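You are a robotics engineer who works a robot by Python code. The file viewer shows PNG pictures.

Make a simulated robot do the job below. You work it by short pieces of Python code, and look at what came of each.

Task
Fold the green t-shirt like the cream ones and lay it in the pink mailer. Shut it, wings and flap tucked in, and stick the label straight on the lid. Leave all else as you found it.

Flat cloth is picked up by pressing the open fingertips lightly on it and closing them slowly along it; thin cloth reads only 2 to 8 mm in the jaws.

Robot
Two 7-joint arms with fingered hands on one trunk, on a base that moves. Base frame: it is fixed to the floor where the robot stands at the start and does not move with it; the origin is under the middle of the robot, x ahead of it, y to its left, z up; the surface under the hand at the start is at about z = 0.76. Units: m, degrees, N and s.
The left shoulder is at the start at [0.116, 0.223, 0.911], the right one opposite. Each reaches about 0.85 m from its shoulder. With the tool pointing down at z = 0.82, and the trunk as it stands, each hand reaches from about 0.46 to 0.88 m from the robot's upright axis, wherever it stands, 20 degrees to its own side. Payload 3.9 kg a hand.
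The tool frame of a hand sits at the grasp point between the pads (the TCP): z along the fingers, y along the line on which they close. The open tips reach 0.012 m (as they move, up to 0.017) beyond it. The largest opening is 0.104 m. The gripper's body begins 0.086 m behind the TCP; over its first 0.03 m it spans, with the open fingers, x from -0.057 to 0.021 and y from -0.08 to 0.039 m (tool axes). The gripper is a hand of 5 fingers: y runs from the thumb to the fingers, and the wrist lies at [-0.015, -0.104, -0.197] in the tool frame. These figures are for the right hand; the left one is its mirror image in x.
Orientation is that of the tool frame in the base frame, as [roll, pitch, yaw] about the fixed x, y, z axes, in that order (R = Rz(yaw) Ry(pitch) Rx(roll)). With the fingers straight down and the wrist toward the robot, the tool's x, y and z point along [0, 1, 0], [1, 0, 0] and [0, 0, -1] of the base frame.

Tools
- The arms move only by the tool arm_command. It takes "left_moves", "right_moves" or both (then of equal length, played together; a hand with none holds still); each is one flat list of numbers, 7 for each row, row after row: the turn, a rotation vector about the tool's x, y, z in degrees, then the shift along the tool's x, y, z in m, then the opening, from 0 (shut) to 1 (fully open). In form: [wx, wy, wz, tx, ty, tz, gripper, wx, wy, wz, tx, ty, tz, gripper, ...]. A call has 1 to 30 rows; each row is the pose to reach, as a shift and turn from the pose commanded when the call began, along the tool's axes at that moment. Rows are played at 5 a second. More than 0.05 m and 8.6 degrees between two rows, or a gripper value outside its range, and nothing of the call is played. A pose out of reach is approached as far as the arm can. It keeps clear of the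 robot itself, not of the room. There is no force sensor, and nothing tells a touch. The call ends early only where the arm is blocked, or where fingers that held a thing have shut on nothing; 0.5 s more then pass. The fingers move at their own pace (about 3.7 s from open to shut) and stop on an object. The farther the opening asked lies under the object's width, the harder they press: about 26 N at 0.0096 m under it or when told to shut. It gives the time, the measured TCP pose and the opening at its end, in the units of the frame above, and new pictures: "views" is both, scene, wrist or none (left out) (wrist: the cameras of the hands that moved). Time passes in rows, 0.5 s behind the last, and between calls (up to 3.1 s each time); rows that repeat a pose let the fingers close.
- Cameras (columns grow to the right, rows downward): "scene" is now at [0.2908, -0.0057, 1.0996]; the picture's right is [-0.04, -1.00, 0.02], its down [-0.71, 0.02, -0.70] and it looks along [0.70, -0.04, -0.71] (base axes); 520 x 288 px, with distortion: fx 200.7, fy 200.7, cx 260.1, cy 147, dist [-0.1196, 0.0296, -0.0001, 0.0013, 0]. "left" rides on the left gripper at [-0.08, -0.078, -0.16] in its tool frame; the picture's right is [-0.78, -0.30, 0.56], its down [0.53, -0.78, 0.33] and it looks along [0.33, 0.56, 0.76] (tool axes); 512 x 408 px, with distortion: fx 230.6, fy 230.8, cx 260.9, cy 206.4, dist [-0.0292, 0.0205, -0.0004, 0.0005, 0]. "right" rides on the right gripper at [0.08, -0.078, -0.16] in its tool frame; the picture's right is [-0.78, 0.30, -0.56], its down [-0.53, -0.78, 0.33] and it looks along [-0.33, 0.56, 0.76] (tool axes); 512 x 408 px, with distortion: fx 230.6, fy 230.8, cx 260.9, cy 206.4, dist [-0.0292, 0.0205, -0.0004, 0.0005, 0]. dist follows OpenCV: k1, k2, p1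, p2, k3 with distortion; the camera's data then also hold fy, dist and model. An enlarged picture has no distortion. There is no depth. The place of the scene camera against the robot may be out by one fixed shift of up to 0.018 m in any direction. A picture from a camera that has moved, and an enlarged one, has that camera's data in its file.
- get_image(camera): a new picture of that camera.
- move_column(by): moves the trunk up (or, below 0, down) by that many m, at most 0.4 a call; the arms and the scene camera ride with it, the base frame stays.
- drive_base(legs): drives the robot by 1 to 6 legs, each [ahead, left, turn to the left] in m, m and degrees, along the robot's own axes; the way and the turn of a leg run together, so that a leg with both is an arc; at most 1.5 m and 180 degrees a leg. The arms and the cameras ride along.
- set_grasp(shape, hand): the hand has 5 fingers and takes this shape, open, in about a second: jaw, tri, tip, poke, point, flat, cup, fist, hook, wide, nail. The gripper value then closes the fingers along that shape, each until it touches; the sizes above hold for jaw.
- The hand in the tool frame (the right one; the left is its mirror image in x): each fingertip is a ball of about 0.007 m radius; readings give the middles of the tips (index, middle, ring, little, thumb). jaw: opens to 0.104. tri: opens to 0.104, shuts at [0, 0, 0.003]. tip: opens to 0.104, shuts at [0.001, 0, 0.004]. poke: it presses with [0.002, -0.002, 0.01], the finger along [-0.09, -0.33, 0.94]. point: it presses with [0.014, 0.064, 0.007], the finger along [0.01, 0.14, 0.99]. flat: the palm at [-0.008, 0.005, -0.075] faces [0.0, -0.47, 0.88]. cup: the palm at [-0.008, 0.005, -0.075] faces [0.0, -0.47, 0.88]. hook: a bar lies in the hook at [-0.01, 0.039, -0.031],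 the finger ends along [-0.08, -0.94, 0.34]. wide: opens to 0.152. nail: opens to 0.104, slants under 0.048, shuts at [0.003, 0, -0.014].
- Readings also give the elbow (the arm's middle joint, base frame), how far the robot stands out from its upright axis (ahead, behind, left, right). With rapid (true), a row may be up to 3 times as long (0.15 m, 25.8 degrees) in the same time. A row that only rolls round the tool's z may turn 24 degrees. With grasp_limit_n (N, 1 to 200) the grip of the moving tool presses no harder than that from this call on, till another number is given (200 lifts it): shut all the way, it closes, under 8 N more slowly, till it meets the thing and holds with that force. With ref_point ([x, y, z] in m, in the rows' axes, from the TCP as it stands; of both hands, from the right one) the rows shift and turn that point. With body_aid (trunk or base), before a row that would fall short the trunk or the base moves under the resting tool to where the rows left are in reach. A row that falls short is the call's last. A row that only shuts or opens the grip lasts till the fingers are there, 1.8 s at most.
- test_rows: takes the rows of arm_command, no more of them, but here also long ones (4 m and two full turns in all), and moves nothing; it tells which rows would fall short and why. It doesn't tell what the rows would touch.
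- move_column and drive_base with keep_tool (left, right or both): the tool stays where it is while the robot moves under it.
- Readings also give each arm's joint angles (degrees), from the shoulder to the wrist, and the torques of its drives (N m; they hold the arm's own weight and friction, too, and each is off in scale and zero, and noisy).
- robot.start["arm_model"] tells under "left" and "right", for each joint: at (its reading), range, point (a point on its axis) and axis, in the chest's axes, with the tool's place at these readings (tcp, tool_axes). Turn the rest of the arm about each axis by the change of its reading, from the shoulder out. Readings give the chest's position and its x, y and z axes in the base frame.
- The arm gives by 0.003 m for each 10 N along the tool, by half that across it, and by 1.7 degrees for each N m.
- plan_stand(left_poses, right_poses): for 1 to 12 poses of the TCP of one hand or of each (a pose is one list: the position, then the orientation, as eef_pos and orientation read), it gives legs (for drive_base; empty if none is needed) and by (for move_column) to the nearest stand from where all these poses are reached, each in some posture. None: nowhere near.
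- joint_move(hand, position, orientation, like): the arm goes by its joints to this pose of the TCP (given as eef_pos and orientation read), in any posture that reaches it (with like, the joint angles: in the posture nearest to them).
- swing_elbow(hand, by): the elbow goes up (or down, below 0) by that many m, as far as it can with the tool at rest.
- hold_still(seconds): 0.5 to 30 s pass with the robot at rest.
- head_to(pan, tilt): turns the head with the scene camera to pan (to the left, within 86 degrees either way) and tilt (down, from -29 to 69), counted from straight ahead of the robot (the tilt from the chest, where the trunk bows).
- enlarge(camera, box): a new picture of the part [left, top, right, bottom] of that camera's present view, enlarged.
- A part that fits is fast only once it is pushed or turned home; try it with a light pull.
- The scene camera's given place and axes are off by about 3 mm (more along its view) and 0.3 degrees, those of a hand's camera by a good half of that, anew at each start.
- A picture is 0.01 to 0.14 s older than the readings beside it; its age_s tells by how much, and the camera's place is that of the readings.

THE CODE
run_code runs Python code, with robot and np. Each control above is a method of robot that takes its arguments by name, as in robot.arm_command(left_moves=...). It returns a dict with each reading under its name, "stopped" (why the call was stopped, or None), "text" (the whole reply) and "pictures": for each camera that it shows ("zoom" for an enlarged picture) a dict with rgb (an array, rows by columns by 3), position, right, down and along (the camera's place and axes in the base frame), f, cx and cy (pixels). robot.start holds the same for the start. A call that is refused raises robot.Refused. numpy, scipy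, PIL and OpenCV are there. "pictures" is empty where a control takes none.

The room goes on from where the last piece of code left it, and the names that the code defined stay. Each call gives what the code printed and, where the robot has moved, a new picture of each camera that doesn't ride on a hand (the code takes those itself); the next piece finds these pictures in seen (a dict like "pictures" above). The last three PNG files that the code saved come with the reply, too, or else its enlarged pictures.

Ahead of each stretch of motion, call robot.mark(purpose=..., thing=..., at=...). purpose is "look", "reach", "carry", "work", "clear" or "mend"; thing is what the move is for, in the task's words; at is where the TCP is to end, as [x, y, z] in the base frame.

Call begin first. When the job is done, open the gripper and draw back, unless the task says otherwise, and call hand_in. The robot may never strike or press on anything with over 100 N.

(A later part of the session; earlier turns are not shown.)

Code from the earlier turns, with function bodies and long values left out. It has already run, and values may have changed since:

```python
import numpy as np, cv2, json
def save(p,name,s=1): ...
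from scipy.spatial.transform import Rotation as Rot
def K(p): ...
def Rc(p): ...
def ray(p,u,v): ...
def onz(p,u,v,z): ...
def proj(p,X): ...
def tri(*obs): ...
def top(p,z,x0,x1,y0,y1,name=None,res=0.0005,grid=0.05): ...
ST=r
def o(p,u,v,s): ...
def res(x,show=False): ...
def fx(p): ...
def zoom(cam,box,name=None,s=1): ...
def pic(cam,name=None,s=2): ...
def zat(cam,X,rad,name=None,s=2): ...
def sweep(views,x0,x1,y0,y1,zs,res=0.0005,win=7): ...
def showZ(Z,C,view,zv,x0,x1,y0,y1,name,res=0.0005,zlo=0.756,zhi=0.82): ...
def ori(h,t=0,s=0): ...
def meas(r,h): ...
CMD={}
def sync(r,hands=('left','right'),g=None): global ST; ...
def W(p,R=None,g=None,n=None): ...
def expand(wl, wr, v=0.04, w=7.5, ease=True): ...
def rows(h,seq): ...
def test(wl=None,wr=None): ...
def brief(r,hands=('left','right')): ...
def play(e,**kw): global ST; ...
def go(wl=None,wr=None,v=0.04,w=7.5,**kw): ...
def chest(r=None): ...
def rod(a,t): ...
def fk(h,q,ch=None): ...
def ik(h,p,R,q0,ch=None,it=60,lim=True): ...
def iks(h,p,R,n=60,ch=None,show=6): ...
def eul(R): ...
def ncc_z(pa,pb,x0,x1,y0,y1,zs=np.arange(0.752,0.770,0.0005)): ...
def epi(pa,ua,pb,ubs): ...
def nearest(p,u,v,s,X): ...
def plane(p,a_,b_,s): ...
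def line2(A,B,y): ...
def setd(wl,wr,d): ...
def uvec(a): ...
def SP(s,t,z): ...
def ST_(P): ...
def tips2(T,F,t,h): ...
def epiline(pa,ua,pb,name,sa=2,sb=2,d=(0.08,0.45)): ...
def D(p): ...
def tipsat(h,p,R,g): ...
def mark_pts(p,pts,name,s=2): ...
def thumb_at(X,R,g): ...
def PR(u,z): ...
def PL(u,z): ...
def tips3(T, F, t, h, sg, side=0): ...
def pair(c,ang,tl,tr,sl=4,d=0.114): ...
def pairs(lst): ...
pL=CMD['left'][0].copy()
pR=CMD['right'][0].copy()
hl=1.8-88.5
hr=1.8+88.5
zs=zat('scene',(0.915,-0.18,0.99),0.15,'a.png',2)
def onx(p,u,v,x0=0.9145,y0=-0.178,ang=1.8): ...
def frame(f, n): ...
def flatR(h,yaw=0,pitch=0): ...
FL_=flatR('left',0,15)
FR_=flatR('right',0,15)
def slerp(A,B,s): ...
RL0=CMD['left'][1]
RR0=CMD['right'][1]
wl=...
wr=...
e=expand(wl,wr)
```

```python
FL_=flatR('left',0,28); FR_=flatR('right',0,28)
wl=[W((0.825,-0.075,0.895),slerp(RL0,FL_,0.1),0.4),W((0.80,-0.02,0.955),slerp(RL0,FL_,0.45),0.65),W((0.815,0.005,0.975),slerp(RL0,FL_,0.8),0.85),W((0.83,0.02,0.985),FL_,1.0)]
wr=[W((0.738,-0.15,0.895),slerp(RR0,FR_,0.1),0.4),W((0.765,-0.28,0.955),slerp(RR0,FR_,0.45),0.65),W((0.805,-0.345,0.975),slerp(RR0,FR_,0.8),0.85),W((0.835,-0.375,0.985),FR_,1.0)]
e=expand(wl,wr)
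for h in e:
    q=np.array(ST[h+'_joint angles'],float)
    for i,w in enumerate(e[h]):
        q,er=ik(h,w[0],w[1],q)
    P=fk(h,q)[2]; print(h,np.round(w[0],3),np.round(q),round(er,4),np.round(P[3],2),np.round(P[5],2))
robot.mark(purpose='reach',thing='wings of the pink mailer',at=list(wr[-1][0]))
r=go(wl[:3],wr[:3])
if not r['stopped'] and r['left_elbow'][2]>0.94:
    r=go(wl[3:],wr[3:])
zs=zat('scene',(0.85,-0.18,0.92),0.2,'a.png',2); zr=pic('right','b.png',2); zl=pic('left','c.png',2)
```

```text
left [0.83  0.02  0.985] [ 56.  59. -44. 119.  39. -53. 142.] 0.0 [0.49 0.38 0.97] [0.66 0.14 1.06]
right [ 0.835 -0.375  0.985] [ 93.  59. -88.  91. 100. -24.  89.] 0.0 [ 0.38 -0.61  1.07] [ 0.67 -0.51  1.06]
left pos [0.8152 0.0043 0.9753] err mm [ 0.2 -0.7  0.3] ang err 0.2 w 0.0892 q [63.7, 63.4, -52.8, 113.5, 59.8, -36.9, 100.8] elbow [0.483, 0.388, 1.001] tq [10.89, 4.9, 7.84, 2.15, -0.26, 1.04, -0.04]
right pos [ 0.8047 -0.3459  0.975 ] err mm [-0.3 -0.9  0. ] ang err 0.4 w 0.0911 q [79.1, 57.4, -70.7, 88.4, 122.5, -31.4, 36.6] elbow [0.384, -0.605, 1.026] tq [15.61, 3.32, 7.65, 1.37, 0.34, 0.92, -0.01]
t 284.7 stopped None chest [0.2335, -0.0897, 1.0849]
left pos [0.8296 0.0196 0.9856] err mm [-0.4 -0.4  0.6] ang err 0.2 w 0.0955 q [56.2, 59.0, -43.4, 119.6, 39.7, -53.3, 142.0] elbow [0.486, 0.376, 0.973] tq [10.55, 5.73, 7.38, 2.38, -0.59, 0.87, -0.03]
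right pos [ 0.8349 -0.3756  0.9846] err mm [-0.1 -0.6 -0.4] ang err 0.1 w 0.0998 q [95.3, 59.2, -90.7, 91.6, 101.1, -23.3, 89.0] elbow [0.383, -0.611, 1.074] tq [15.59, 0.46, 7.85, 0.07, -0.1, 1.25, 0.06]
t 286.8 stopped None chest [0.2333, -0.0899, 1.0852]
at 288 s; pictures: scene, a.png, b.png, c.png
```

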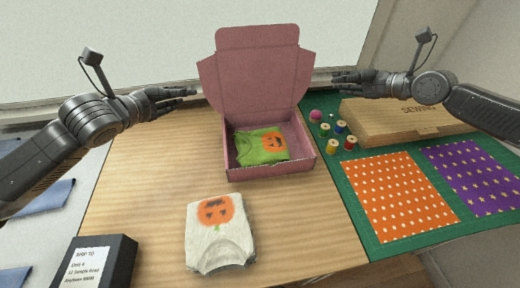

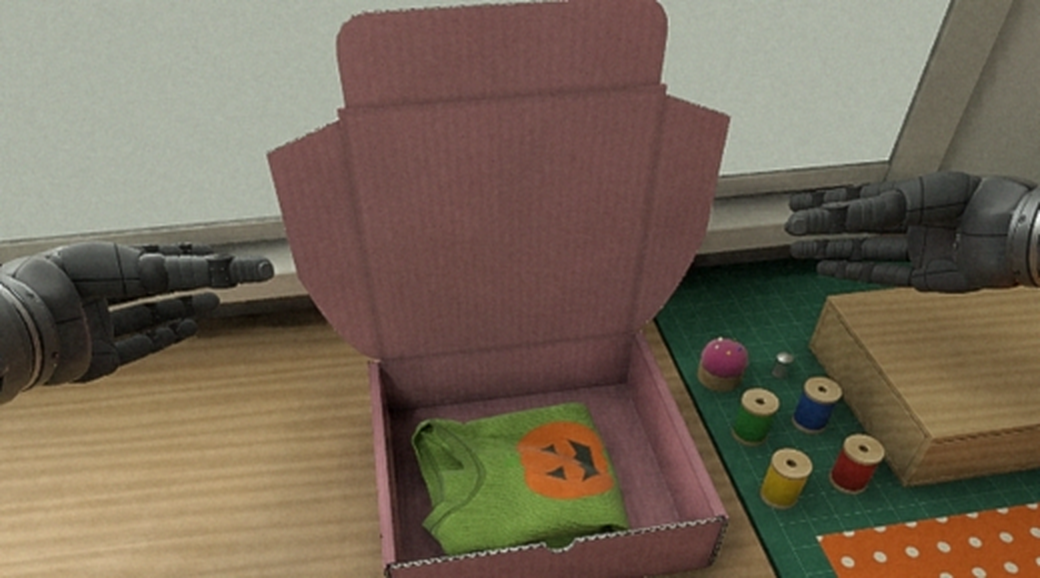

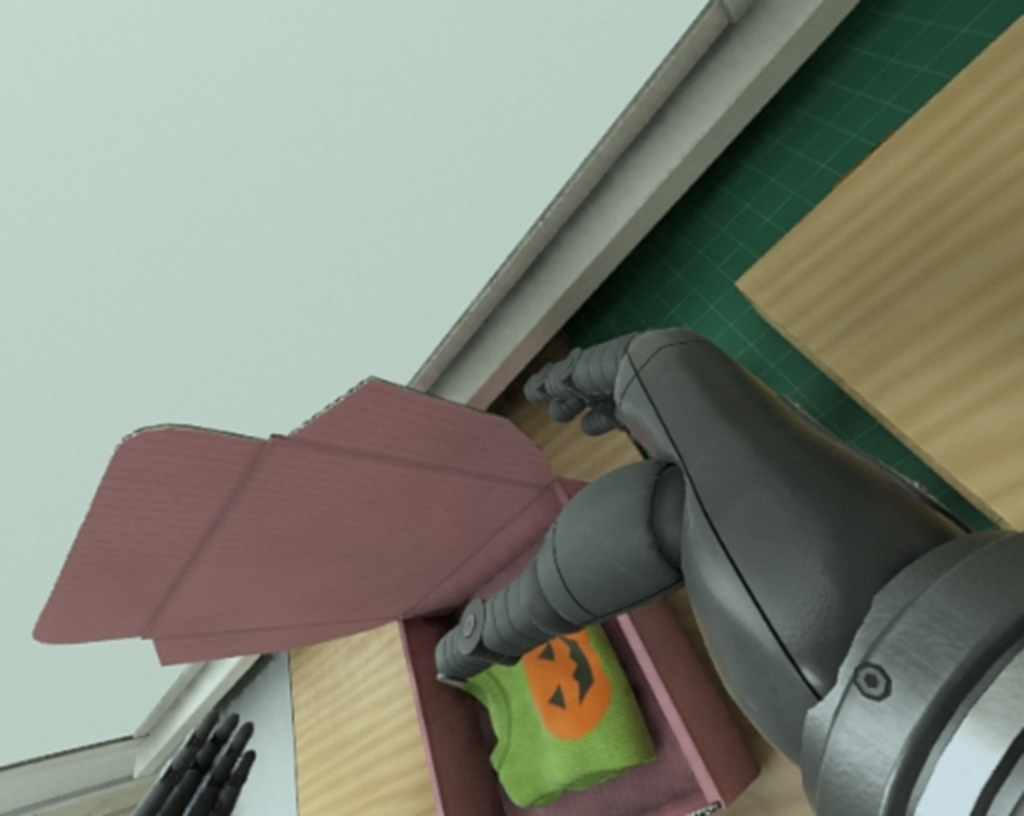

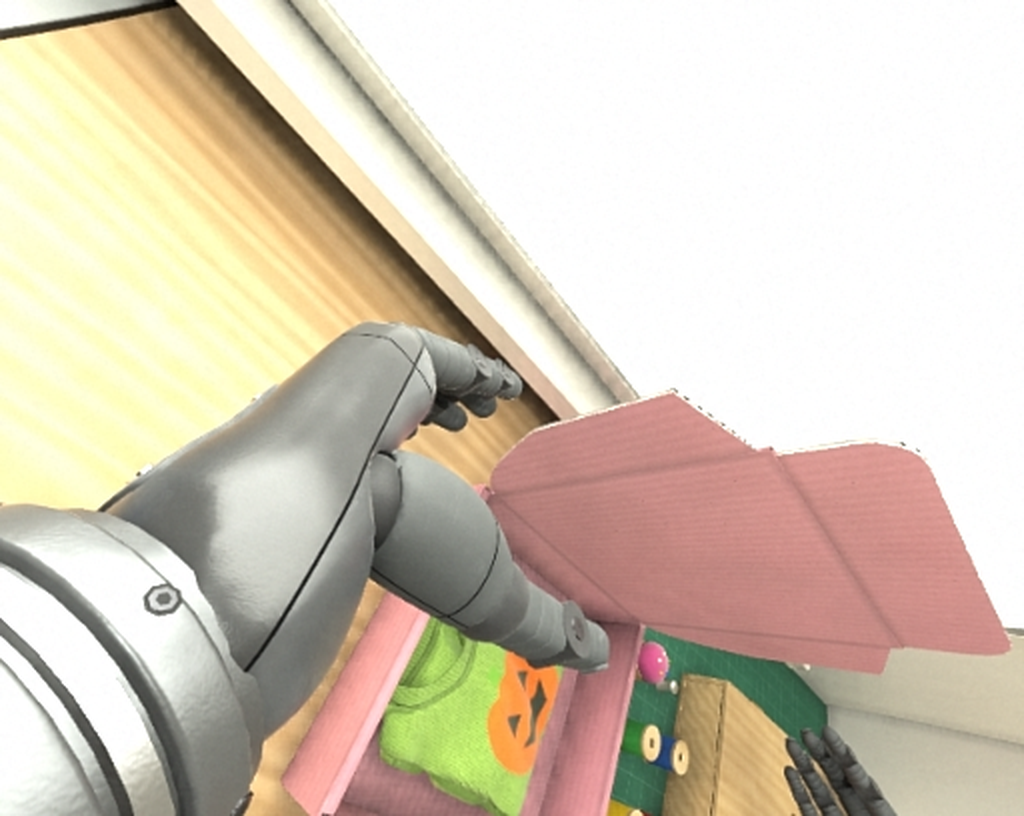

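```python
pts={'wing R top':(o(zs,730,117,2),o(zr,372,376,2),o(zl,880,673,2)),
'wing L top':(o(zs,267,154,2),o(zr,161,665,2),o(zl,675,392,2)),
'lid TR':(o(zs,665,85,2),o(zr,271,436,2),o(zl,901,648,2)),
'lid TL':(o(zs,339,110,2),o(zr,140,637,2),o(zl,772,449,2)),
'hinge R':(o(zs,637,333,2),o(zr,557,480,2),o(zl,640,623,2)),
'hinge L':(o(zs,381,360,2),o(zr,403,617,2),o(zl,491,492,2)),
'flap TR':(o(zs,662,5,2),o(zr,125,437,2),o(zl,1005,650,2)),
'flap TL':(o(zs,343,23,2),o(zr,37,638,2),o(zl,920,455,2))}
BP={}
for k,v in pts.items():
    P,e=tri(*v); BP[k]=P; print(k,P,e,tri(*v[1:])[0])
z1=zat('scene',(0.80,-0.18,0.78),0.1,'a.png',2)
top(z1,0.785,0.66,0.94,-0.33,-0.03,'b.png',res=0.0003)
z2=zat('right',(0.80,-0.18,0.78),0.12,'c.png',2)
```

```text
wing R top [ 0.9244 -0.3466  1.017 ] [0.0014, 0.0012, 0.0011] [ 0.9248 -0.3453  1.0164]
wing L top [ 0.9128 -0.0095  1.0193] [0.0021, 0.0019, 0.0019] [ 0.9124 -0.0071  1.0198]
lid TR [ 0.9219 -0.2917  1.0439] [0.0015, 0.0011, 0.0015] [ 0.9223 -0.2896  1.0435]
lid TL [ 0.9154 -0.0633  1.0447] [0.0019, 0.0021, 0.0019] [ 0.9152 -0.0607  1.0451]
hinge R [ 0.9232 -0.3     0.8205] [0.0027, 0.0023, 0.002] [ 0.9231 -0.2985  0.8189]
hinge L [ 0.9138 -0.0599  0.8248] [0.0044, 0.0018, 0.0035] [ 0.9135 -0.0565  0.8237]
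flap TR [ 0.9198 -0.2787  1.0975] [0.0039, 0.0036, 0.0038] [ 0.9213 -0.2728  1.0981]
flap TL [ 0.9139 -0.0777  1.0984] [0.002, 0.0014, 0.001] [ 0.9145 -0.0791  1.0992]
at 291 s; pictures: a.png, b.png, c.png
```

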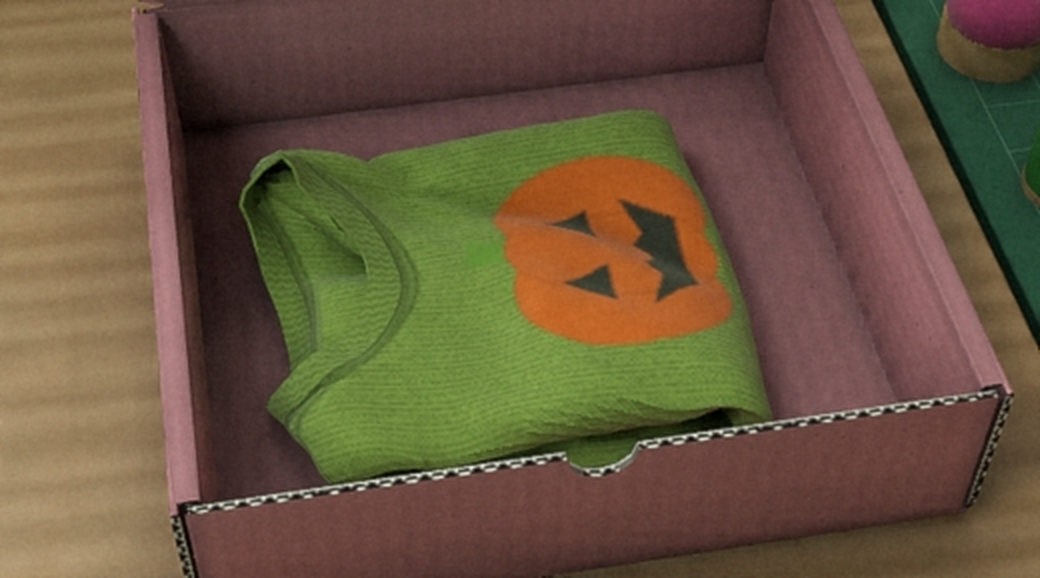

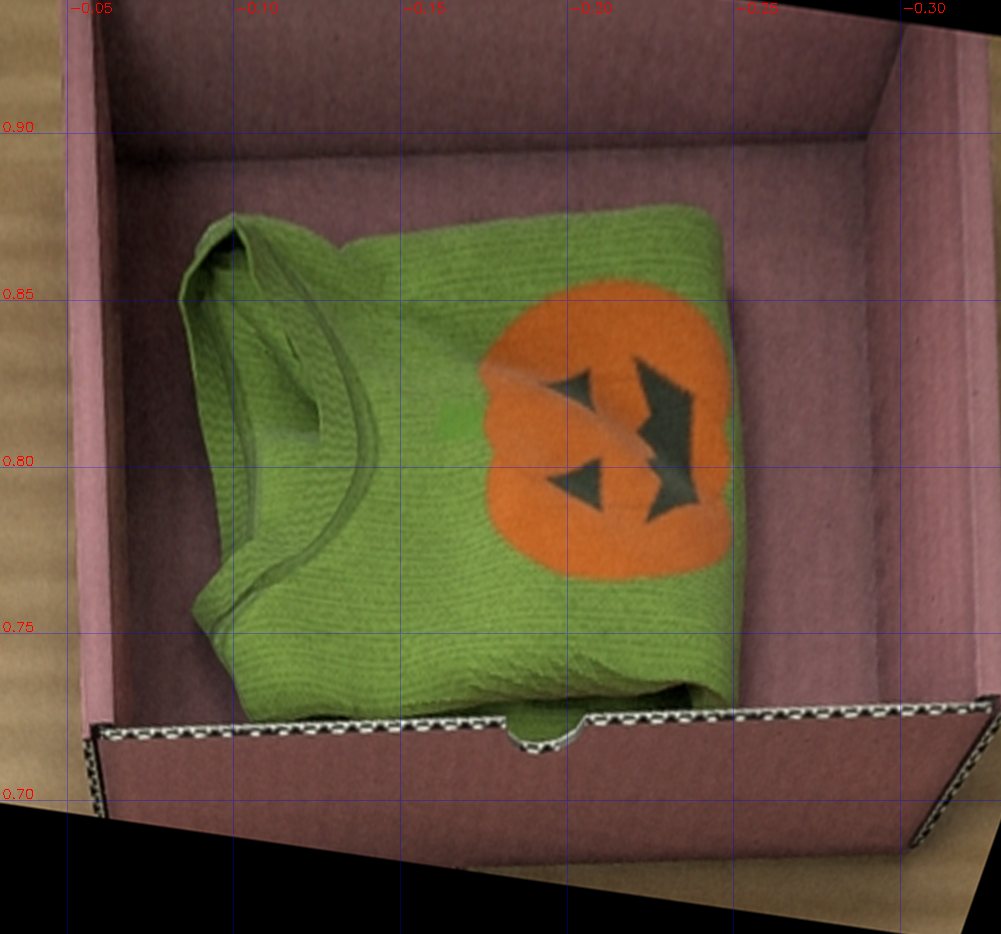

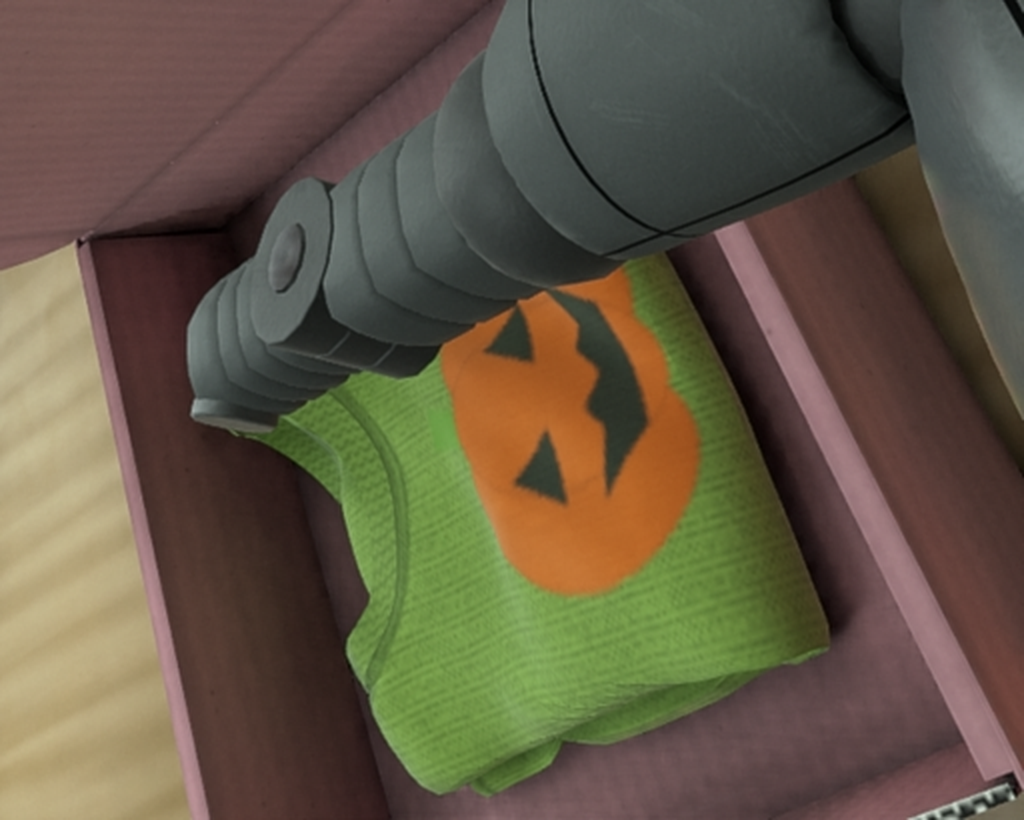

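```python
HB=np.array([0.9185,-0.1775,0.826]); YAW=1.7
def BX(x,y,z): return np.array([HB[0],HB[1],0])+uvec(YAW)*x+uvec(YAW+90)*y+[0,0,z]
def wingpose(h,al,psi,w,q=0.04,th=14,z=0.995,finger=False,dx=0):
    sg=1 if h=='right' else -1; a=np.radians(al)
    R=ori(YAW-sg*psi,0,sg*(90-th))
    e_=np.array([-np.sin(a),-np.cos(a)]); n_=np.array([np.cos(a),-np.sin(a)])
    m=q*e_+(0.0085*n_ if finger else 0)
    P=BX(m[0]+dx,sg*(-0.112+m[1]),z)-R@np.array([0,(w/2+0.007) if finger else 0,0.003])
    return P,R,w/0.104
seq=[(0,35,0.05,0.09),(0,35,0.04,0.04),(10,40,0,0.04),(35,52,0,0.04),(60,58,0,0.04),(80,60,0,0.04)]
wl=[W(*wingpose('left',*s)) for s in seq]+[W(*wingpose('left',125,60,0.03,0.042,finger=True))]
wr=[W(*wingpose('right',*s)) for s in seq]+[W(*wingpose('right',125,60,0.03,0.042,finger=True))]
test(wl,wr)
for h,ws in (('left',wl),('right',wr)):
    q=np.array(ST[h+'_joint angles'],float)
    for w in ws:
        q,e=ik(h,w[0],w[1],q); P=fk(h,q)[2]; print(h,np.round(w[0],3),np.round(q),round(e,4),np.round(P[3],2),np.round(P[5],2))
```

```text
every row is in reach
left fingertips at the last pose, as now bent (base frame): [[0.895, -0.052, 1.001], [0.893, -0.051, 0.984], [0.886, -0.046, 0.97], [0.865, -0.038, 0.959], [0.836, -0.155, 0.995]]
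right fingertips at the last pose, as now bent (base frame): [[0.902, -0.305, 1.001], [0.9, -0.306, 0.984], [0.894, -0.311, 0.969], [0.873, -0.321, 0.959], [0.838, -0.206, 0.997]]
left [0.911 0.027 0.996] [ 58.  50. -47. 106.  14. -45. 134.] 0.0 [0.52 0.34 0.95] [0.71 0.12 1.03]
left [ 0.912 -0.023  0.996] [ 60.  42. -48. 105.  10. -51. 135.] 0.0 [0.54 0.3  0.94] [0.71 0.07 1.03]
left [ 0.905 -0.024  0.996] [ 59.  40. -48. 107.   4. -59. 138.] 0.0 [0.54 0.29 0.93] [0.7  0.05 1.03]
left [ 0.889 -0.032  0.996] [ 58.  32. -49. 111.  -8. -77. 142.] 0.0 [0.55 0.25 0.91] [ 0.67 -0.    1.03]
left [ 0.877 -0.045  0.996] [ 59.  26. -51. 110. -15. -87. 144.] 0.0 [0.56 0.22 0.9 ] [ 0.66 -0.04  1.03]
left [ 0.873 -0.058  0.996] [ 59.  23. -53. 109. -17. -91. 144.] 0.0 [0.57 0.2  0.9 ] [ 0.65 -0.06  1.03]
left [ 0.863 -0.102  0.996] [ 61.  16. -56. 106. -21. -94. 145.] 0.0 [0.57 0.16 0.9 ] [ 0.64 -0.1   1.03]
right [ 0.923 -0.382  0.996] [ 92.  47. -90.  76.  74.  -6.  95.] 0.0001 [ 0.44 -0.57  1.06] [ 0.73 -0.49  1.03]
right [ 0.921 -0.332  0.996] [ 80.  43. -71.  81.  49. -17. 109.] 0.0001 [ 0.45 -0.56  1.01] [ 0.73 -0.44  1.03]
right [ 0.914 -0.331  0.996] [ 73.  42. -61.  86.  34. -27. 119.] 0.0 [ 0.44 -0.55  0.98] [ 0.71 -0.42  1.03]
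right [ 0.898 -0.325  0.996] [ 64.  37. -51.  97.  12. -46. 132.] 0.0 [ 0.44 -0.53  0.94] [ 0.68 -0.37  1.03]
right [ 0.885 -0.312  0.996] [ 62.  34. -50. 101.   3. -57. 137.] 0.0001 [ 0.45 -0.52  0.93] [ 0.67 -0.33  1.03]
right [ 0.88  -0.299  0.996] [ 61.  32. -50. 103.  -0. -62. 138.] 0.0 [ 0.45 -0.51  0.92] [ 0.66 -0.31  1.03]
right [ 0.868 -0.256  0.996] [ 61.  27. -52. 105.  -4. -68. 139.] 0.0 [ 0.47 -0.48  0.91] [ 0.65 -0.27  1.03]
at 293 s; pictures: scene
```

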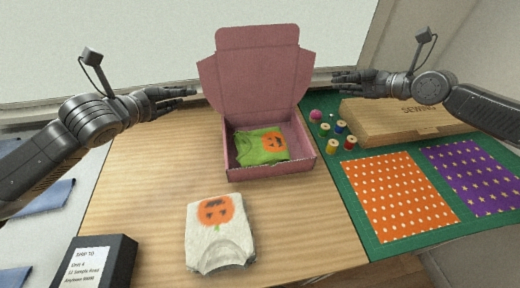

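```python
for th in (28,38):
    seq=[(0,32,0.05,0.09),(0,32,0.04,0.036),(10,38,0,0.036),(35,50,0,0.036),(60,55,0,0.036),(80,57,0,0.036)]
    wl=[W(*wingpose('left',*s,th=th,z=0.998)) for s in seq]+[W(*wingpose('left',125,57,0.03,0.04,th=th,z=0.998,finger=True))]
    wr=[W(*wingpose('right',*s,th=th,z=0.998)) for s in seq]+[W(*wingpose('right',125,57,0.03,0.04,th=th,z=0.998,finger=True))]
    e=expand(wl,wr)
    for h,ws in (('left',wl),('right',wr)):
        q=np.array(ST[h+'_joint angles'],float)
        for w in ws:
            q,er=ik(h,w[0],w[1],q); P=fk(h,q)[2]; print(th,h,np.round(w[0],3),np.round(q),round(er,4),np.round(P[3],2),np.round(P[5],2))
```

```text
28 left [0.911 0.027 0.999] [ 69.  51. -52. 104.  32. -55. 117.] 0.0 [0.53 0.34 0.99] [0.72 0.12 1.08]
28 left [ 0.913 -0.027  0.999] [ 71.  42. -54. 102.  27. -60. 120.] 0.0 [0.56 0.3  0.98] [0.73 0.07 1.08]
28 left [ 0.906 -0.028  0.999] [ 71.  40. -54. 105.  20. -68. 126.] 0.0 [0.57 0.29 0.97] [0.71 0.04 1.08]
28 left [ 0.892 -0.035  0.999] [ 71.  34. -56. 108.  10. -85. 135.] 0.0 [0.58 0.26 0.97] [ 0.68 -0.    1.08]
28 left [ 0.881 -0.047  0.999] [ 72.  30. -58. 108.   6. -93. 138.] 0.0 [0.59 0.23 0.96] [ 0.67 -0.03  1.08]
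28 left [ 0.877 -0.059  0.999] [ 72.  27. -59. 107.   4. -97. 139.] 0.0 [0.6  0.22 0.96] [ 0.67 -0.05  1.08]
28 left [ 0.864 -0.1    0.999] [  74.   20.  -61.  105.    1. -101.  141.] 0.0 [0.6  0.18 0.96] [ 0.66 -0.1   1.08]
28 right [ 0.923 -0.382  0.999] [ 98.  45. -91.  73.  91. -21.  72.] 0.0001 [ 0.45 -0.57  1.08] [ 0.74 -0.49  1.08]
28 right [ 0.922 -0.328  0.999] [101.  42. -96.  78.  71. -20.  97.] 0.0 [ 0.46 -0.55  1.1 ] [ 0.74 -0.43  1.08]
28 right [ 0.915 -0.327  0.999] [ 99.  43. -93.  84.  50. -28. 118.] 0.0 [ 0.46 -0.56  1.09] [ 0.72 -0.41  1.08]
28 right [ 0.9   -0.321  0.999] [ 95.  42. -86.  94.  31. -47. 137.] 0.0 [ 0.46 -0.56  1.07] [ 0.7  -0.36  1.08]
28 right [ 0.889 -0.31   0.999] [ 94.  41. -86.  98.  26. -57. 144.] 0.0001 [ 0.47 -0.55  1.07] [ 0.68 -0.33  1.08]
28 right [ 0.884 -0.298  0.999] [ 94.  39. -86. 100.  24. -62. 146.] 0.0 [ 0.48 -0.54  1.07] [ 0.68 -0.32  1.08]
28 right [ 0.869 -0.258  0.999] [ 94.  35. -86. 103.  23. -68. 150.] 0.0 [ 0.49 -0.53  1.06] [ 0.66 -0.28  1.08]
38 left [0.911 0.026 1.   ] [ 76.  48. -55. 101.  39. -64. 109.] 0.0002 [0.55 0.33 1.01] [0.73 0.11 1.11]
38 left [ 0.913 -0.028  1.   ] [ 78.  40. -57.  99.  34. -68. 113.] 0.0 [0.58 0.29 1.  ] [0.73 0.05 1.11]
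38 left [ 0.906 -0.028  1.   ] [ 78.  39. -58. 101.  29. -76. 119.] 0.0 [0.58 0.28 1.  ] [0.72 0.03 1.11]
38 left [ 0.892 -0.035  1.   ] [ 79.  33. -61. 104.  20. -91. 130.] 0.0 [0.6  0.25 1.  ] [ 0.7  -0.02  1.11]
38 left [ 0.882 -0.047  1.   ] [ 80.  29. -62. 104.  17. -98. 134.] 0.0 [0.6  0.23 1.  ] [ 0.69 -0.04  1.11]
38 left [ 0.878 -0.059  1.   ] [  80.   26.  -63.  103.   16. -102.  136.] 0.0 [0.61 0.21 1.  ] [ 0.68 -0.06  1.11]
38 left [ 0.865 -0.1    1.   ] [  81.   20.  -65.  100.   14. -105.  138.] 0.0 [0.62 0.17 1.  ] [ 0.67 -0.1   1.11]
38 right [ 0.923 -0.381  1.   ] [103.  43. -94.  71.  87. -31.  73.] 0.0 [ 0.46 -0.56  1.1 ] [ 0.75 -0.47  1.11]
38 right [ 0.922 -0.327  1.   ] [105.  39. -98.  76.  75. -30.  90.] 0.0001 [ 0.47 -0.54  1.11] [ 0.75 -0.42  1.11]
38 right [ 0.915 -0.327  1.   ] [ 107.   40. -100.   82.   61.  -35.  108.] 0.0002 [ 0.47 -0.55  1.12] [ 0.73 -0.4   1.11]
38 right [ 0.9   -0.321  1.   ] [107.  39. -98.  91.  44. -50. 131.] 0.0 [ 0.47 -0.54  1.12] [ 0.71 -0.35  1.11]
38 right [ 0.889 -0.31   1.   ] [107.  38. -98.  94.  40. -58. 139.] 0.0001 [ 0.48 -0.54  1.12] [ 0.69 -0.32  1.11]
38 right [ 0.885 -0.298  1.   ] [107.  36. -98.  96.  39. -63. 142.] 0.0 [ 0.48 -0.53  1.12] [ 0.69 -0.31  1.11]
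38 right [ 0.869 -0.258  1.   ] [107.  32. -98.  99.  38. -68. 146.] 0.0 [ 0.5  -0.51  1.13] [ 0.67 -0.27  1.11]
at 293 s; pictures: none, as the robot has not moved
```

```python
kw=dict(th=28,z=0.998)
def both(*a,n=None,**k): return W(*wingpose('left',*a,**kw,**k),n),W(*wingpose('right',*a,**kw,**k),n)
def run(lst,**k):
    return go([x[0] for x in lst],[x[1] for x in lst],**k)
robot.mark(purpose='reach',thing='wings of the pink mailer',at=list(wingpose('right',0,32,0.04,0.036,**kw)[0]))
r=run([both(0,32,0.062,0.088,n=7),both(0,32,0.04,0.037,n=4)])
zr=zat('right',CMD['right'][0],0.06,'a.png'); zl=zat('left',CMD['left'][0],0.06,'b.png'); zs=zat('scene',(0.9,-0.18,0.98),0.15,'c.png')
```

```text
left pos [ 0.9131 -0.0269  0.9998] err mm [ 0.5 -0.5  0.4] ang err 0.2 w 0.0407 q [71.5, 43.1, -54.4, 103.0, 26.8, -59.9, 120.8] elbow [0.561, 0.302, 0.981] tq [13.32, 1.7, 7.46, 2.69, -0.79, 0.79, 0.06]
right pos [ 0.9214 -0.3289  1.0001] err mm [-0.2 -0.2  0.7] ang err 0.3 w 0.0409 q [99.5, 42.7, -93.3, 79.1, 69.4, -21.9, 96.8] elbow [0.461, -0.558, 1.0891] tq [18.39, 0.53, 7.63, -0.53, -0.18, 1.18, -0.01]
t 295.8 stopped None chest [0.2344, -0.09, 1.0849]
at 296 s; pictures: scene, a.png, b.png, c.png
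```

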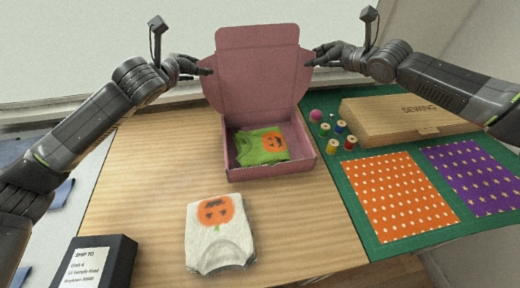

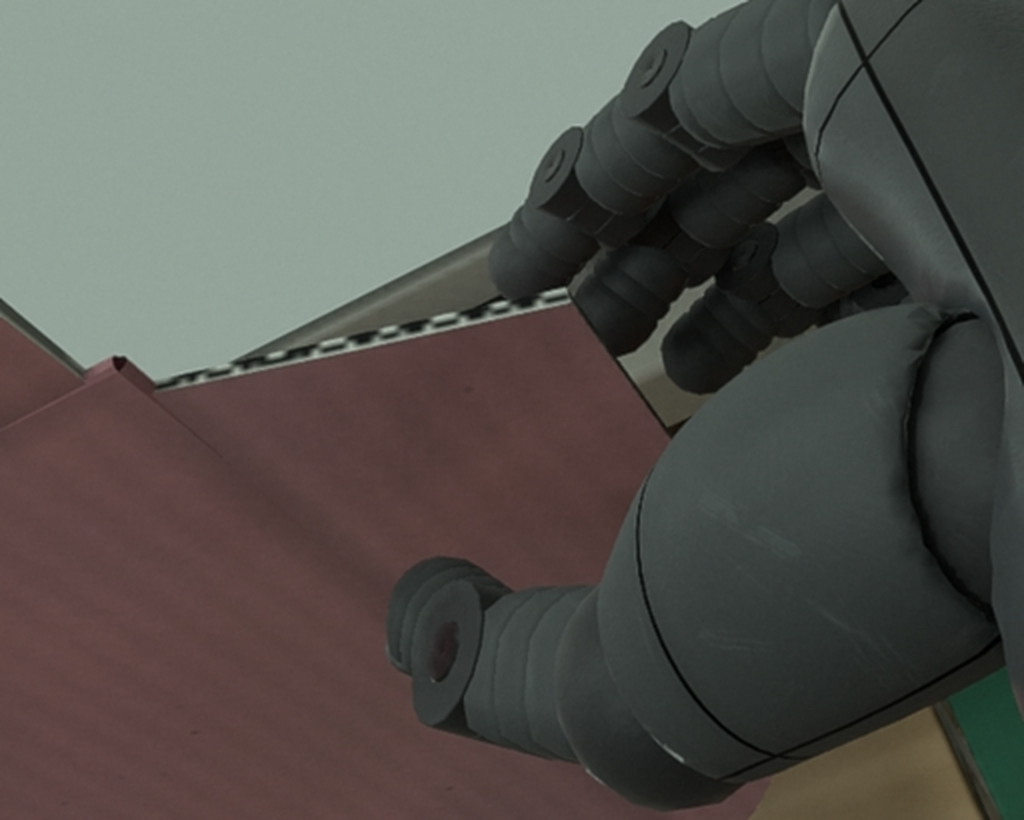

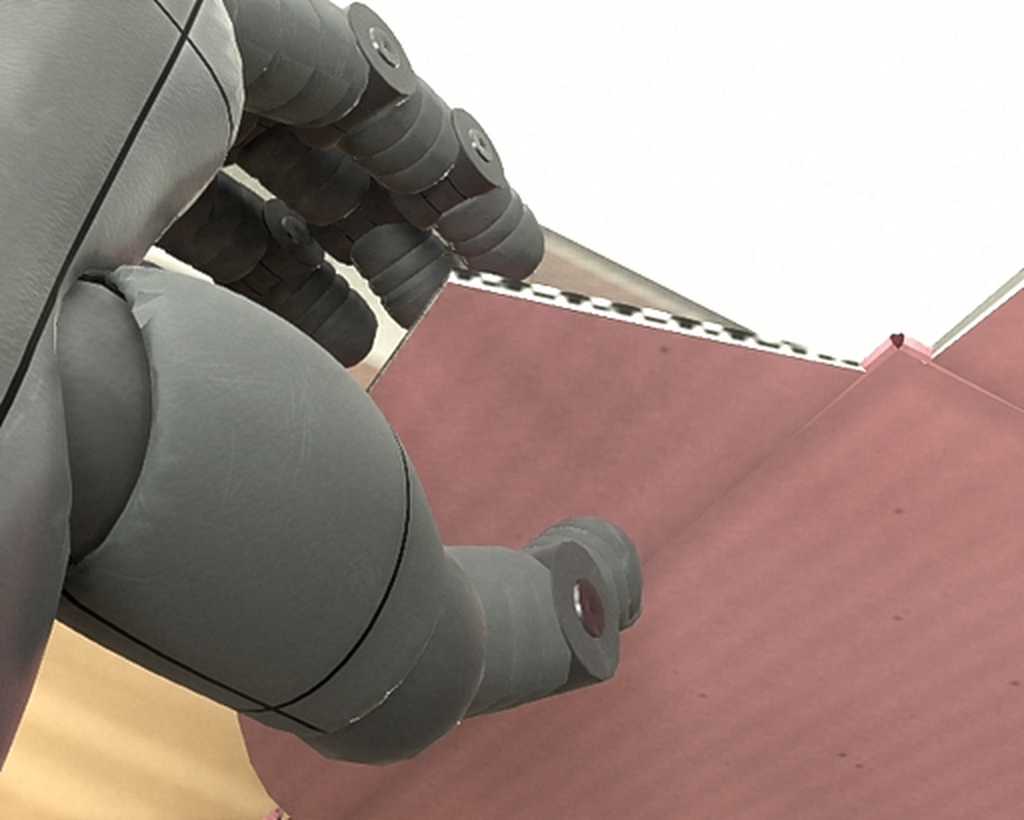

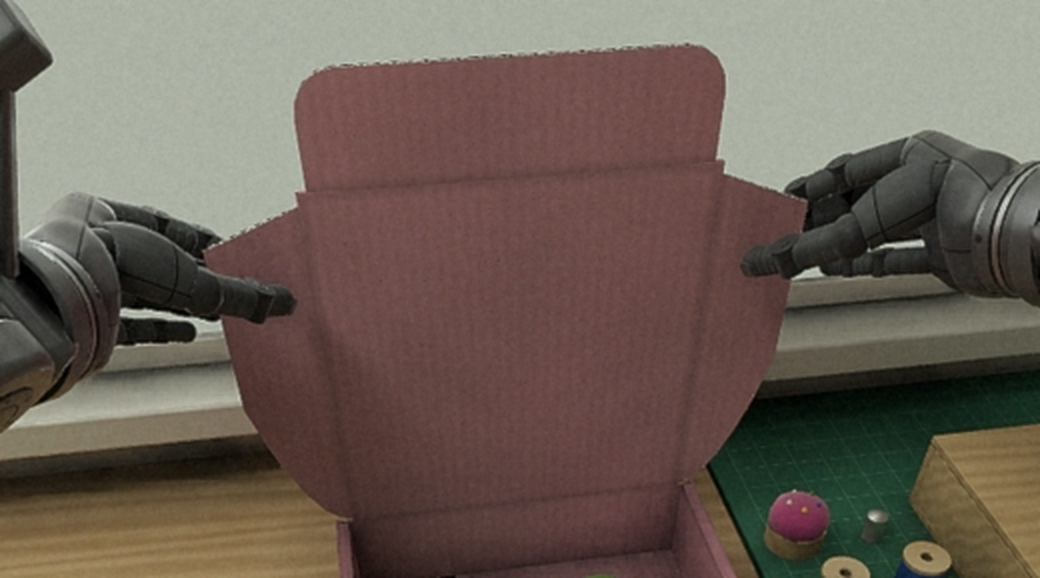

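```python
robot.mark(purpose='work',thing='fold the wings in',at=list(wingpose('right',80,57,0,0.035,**kw)[0]))
r=run([both(0,33,0.02,0.034,n=3),both(6,36,0.0,0.034,n=4),both(12,39,0,0.034,n=5)],grasp_limit_n=7)
print(r['left_fingertips'],r['right_fingertips'])
zr=zat('right',CMD['right'][0],0.06,'a.png'); zl=zat('left',CMD['left'][0],0.06,'b.png'); zs=zat('scene',(0.9,-0.18,0.98),0.15,'c.png')
```

```text
left pos [ 0.9056 -0.0315  0.9993] err mm [ 0.2 -1.  -0.1] ang err 0.1 w 0.0046 q [70.9, 39.8, -54.4, 105.8, 19.3, -70.0, 127.3] elbow [0.568, 0.286, 0.974] tq [13.36, 2.05, 6.92, 2.72, -0.86, 0.18, 0.09]
right pos [ 0.9138 -0.3252  0.9995] err mm [-0.3 -0.2  0.1] ang err 0.0 w 0.0037 q [95.5, 43.4, -87.0, 86.2, 47.0, -32.0, 117.7] elbow [0.458, -0.56, 1.073] tq [17.83, 0.63, 7.92, -0.69, -0.55, 0.73, 0.08]
t 298.7 stopped None chest [0.2343, -0.0901, 1.085]
[[-0.006, 0.0024, 0.0027], [0.0111, 0.0062, 0.0043], [0.0274, 0.013, 0.0], [0.0418, 0.0023, -0.0123], [0.0002, -0.013, 0.0016]] [[0.0065, 0.0017, 0.0033], [-0.012, 0.0058, 0.0046], [-0.0271, 0.0145, 0.0004], [-0.0428, 0.0012, -0.0113], [0.0002, -0.0123, 0.0032]]
at 299 s; pictures: scene, a.png, b.png, c.png
```

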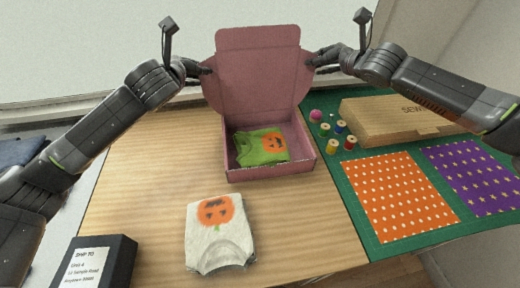

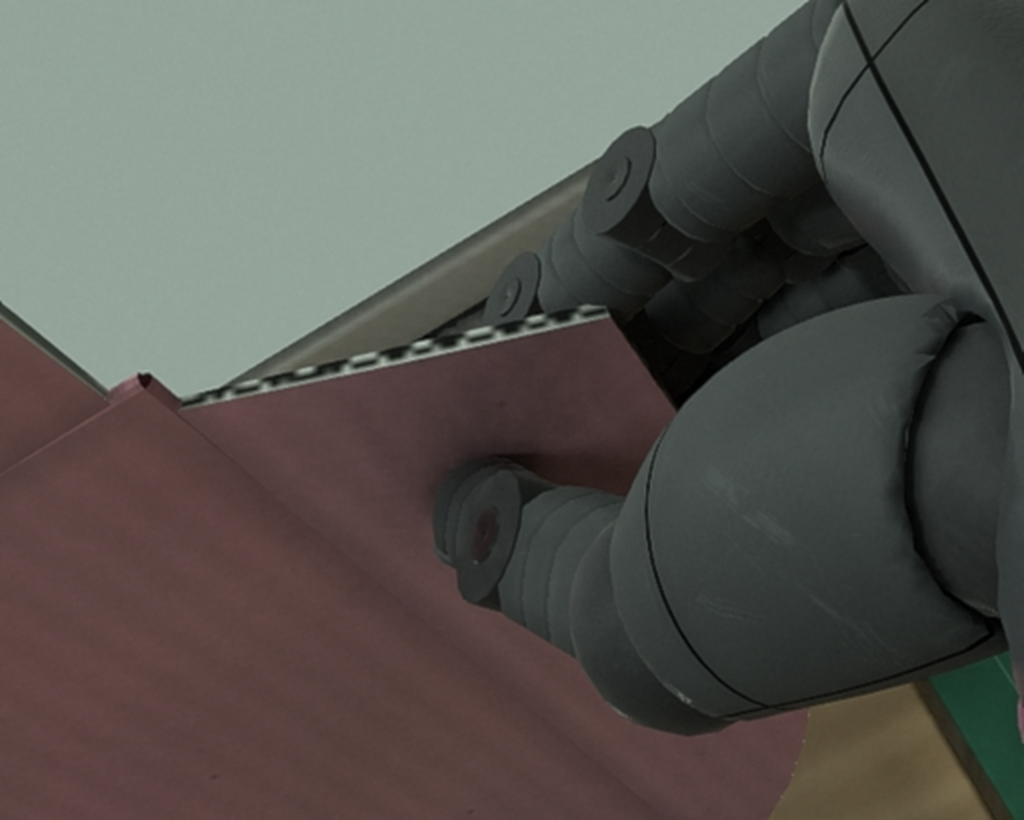

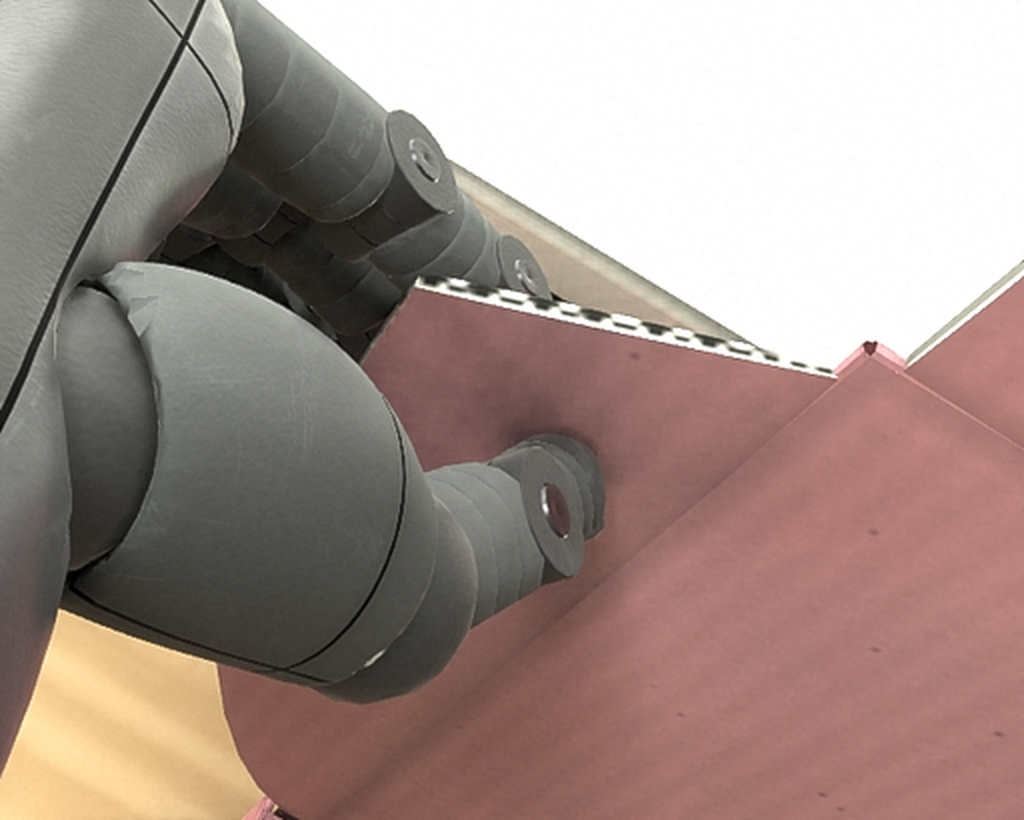

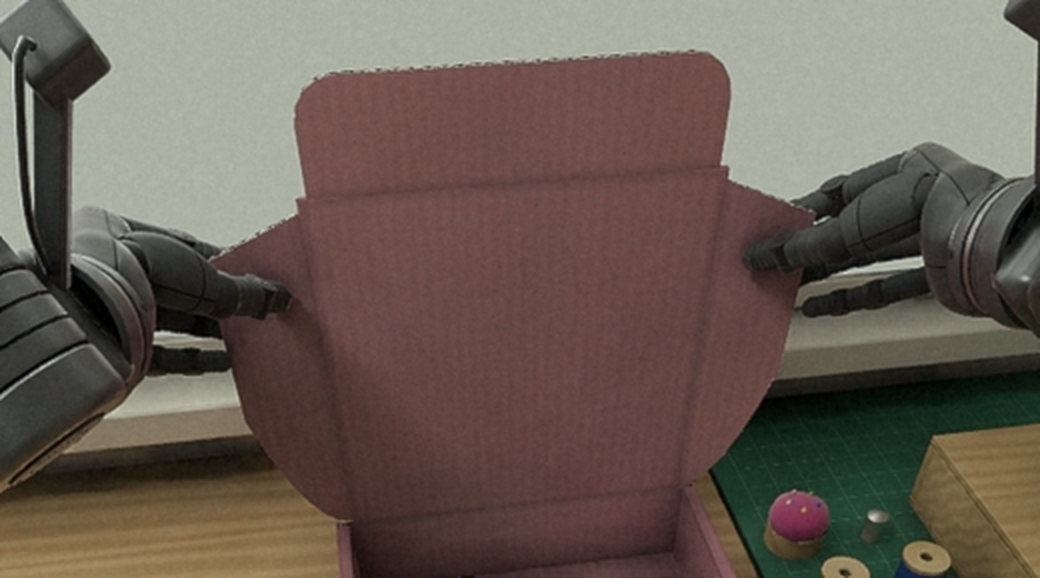

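```python
def toB(P): d=np.array(P)-HB; return np.round([d@uvec(YAW),d@uvec(YAW+90),d[2]],4)
for k,v in {'wing R top':(o(zs,814,211,2),o(zr,609,316,2)),'lid TR':(o(zs,727,166,2),o(zr,145,385,2)),'wing L top':(o(zs,214,262,2),o(zl,416,285,2)),'lid TL':(o(zs,297,199,2),o(zl,870,352,2))}.items():
    P,e=tri(*v); print(k,toB(P),e)
for k in BP: print(k,toB(BP[k]))
```

```text
wing R top [-0.0214 -0.167   0.1959] [0.0018, 0.0018]
lid TR [-0.0135 -0.1149  0.22  ] [0.0016, 0.0016]
wing L top [-0.0081  0.1655  0.1879] [0.0046, 0.0046]
lid TL [-0.0033  0.1138  0.2156] [0.0016, 0.0016]
wing R top [ 0.0009 -0.1692  0.191 ]
wing L top [-0.0008  0.1681  0.1933]
lid TR [ 0.     -0.1142  0.2179]
lid TL [0.0003 0.1142 0.2187]
hinge R [ 0.0011 -0.1226 -0.0055]
hinge L [-0.0012  0.1177 -0.0012]
flap TR [-0.0017 -0.1012  0.2715]
flap TL [-0.0016  0.0999  0.2724]
at 299 s; pictures: none, as the robot has not moved
```

```python
r=run([both(22,47,0,0.034,n=2,dx=0.002),both(35,54,0,0.034,n=2,dx=0.002),both(50,58,0,0.034,n=2,dx=0.002),both(62,60,0,0.034,n=2,dx=0.001)])
print(r['left_fingertips'],r['right_fingertips'])
zr=zat('right',CMD['right'][0],0.07,'a.png'); zl=zat('left',CMD['left'][0],0.07,'b.png'); zs=zat('scene',(0.85,-0.18,0.92),0.2,'c.png')
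```

```text
left pos [ 0.8837 -0.0451  0.9991] err mm [ 0.3  4.1 -0.3] ang err 0.4 w 0.0044 q [72.8, 26.9, -59.1, 106.4, 2.9, -99.2, 140.3] elbow [0.596, 0.218, 0.965] tq [14.46, -5.13, 5.14, 4.81, -0.01, 2.05, 0.04]
right pos [ 0.8906 -0.3142  0.999 ] err mm [-0.4 -6.5 -0.4] ang err 0.6 w 0.0025 q [91.5, 38.6, -82.0, 99.0, 22.7, -65.6, 145.5] elbow [0.476, -0.541, 1.056] tq [17.28, -5.66, 7.46, 4.05, -0.49, 2.32, 0.09]
t 300.8 stopped None chest [0.2342, -0.0903, 1.0851]
[[-0.0056, 0.0042, 0.0044], [0.0105, 0.0069, 0.0044], [0.0277, 0.0143, 0.0], [0.0415, 0.0018, -0.0118], [0.0006, -0.0085, 0.001]] [[0.0053, 0.0059, 0.0055], [-0.0118, 0.008, 0.0039], [-0.0265, 0.0147, -0.0001], [-0.0428, 0.0012, -0.0113], [0.0001, -0.0075, 0.001]]
at 301 s; pictures: scene, a.png, b.png, c.png
```

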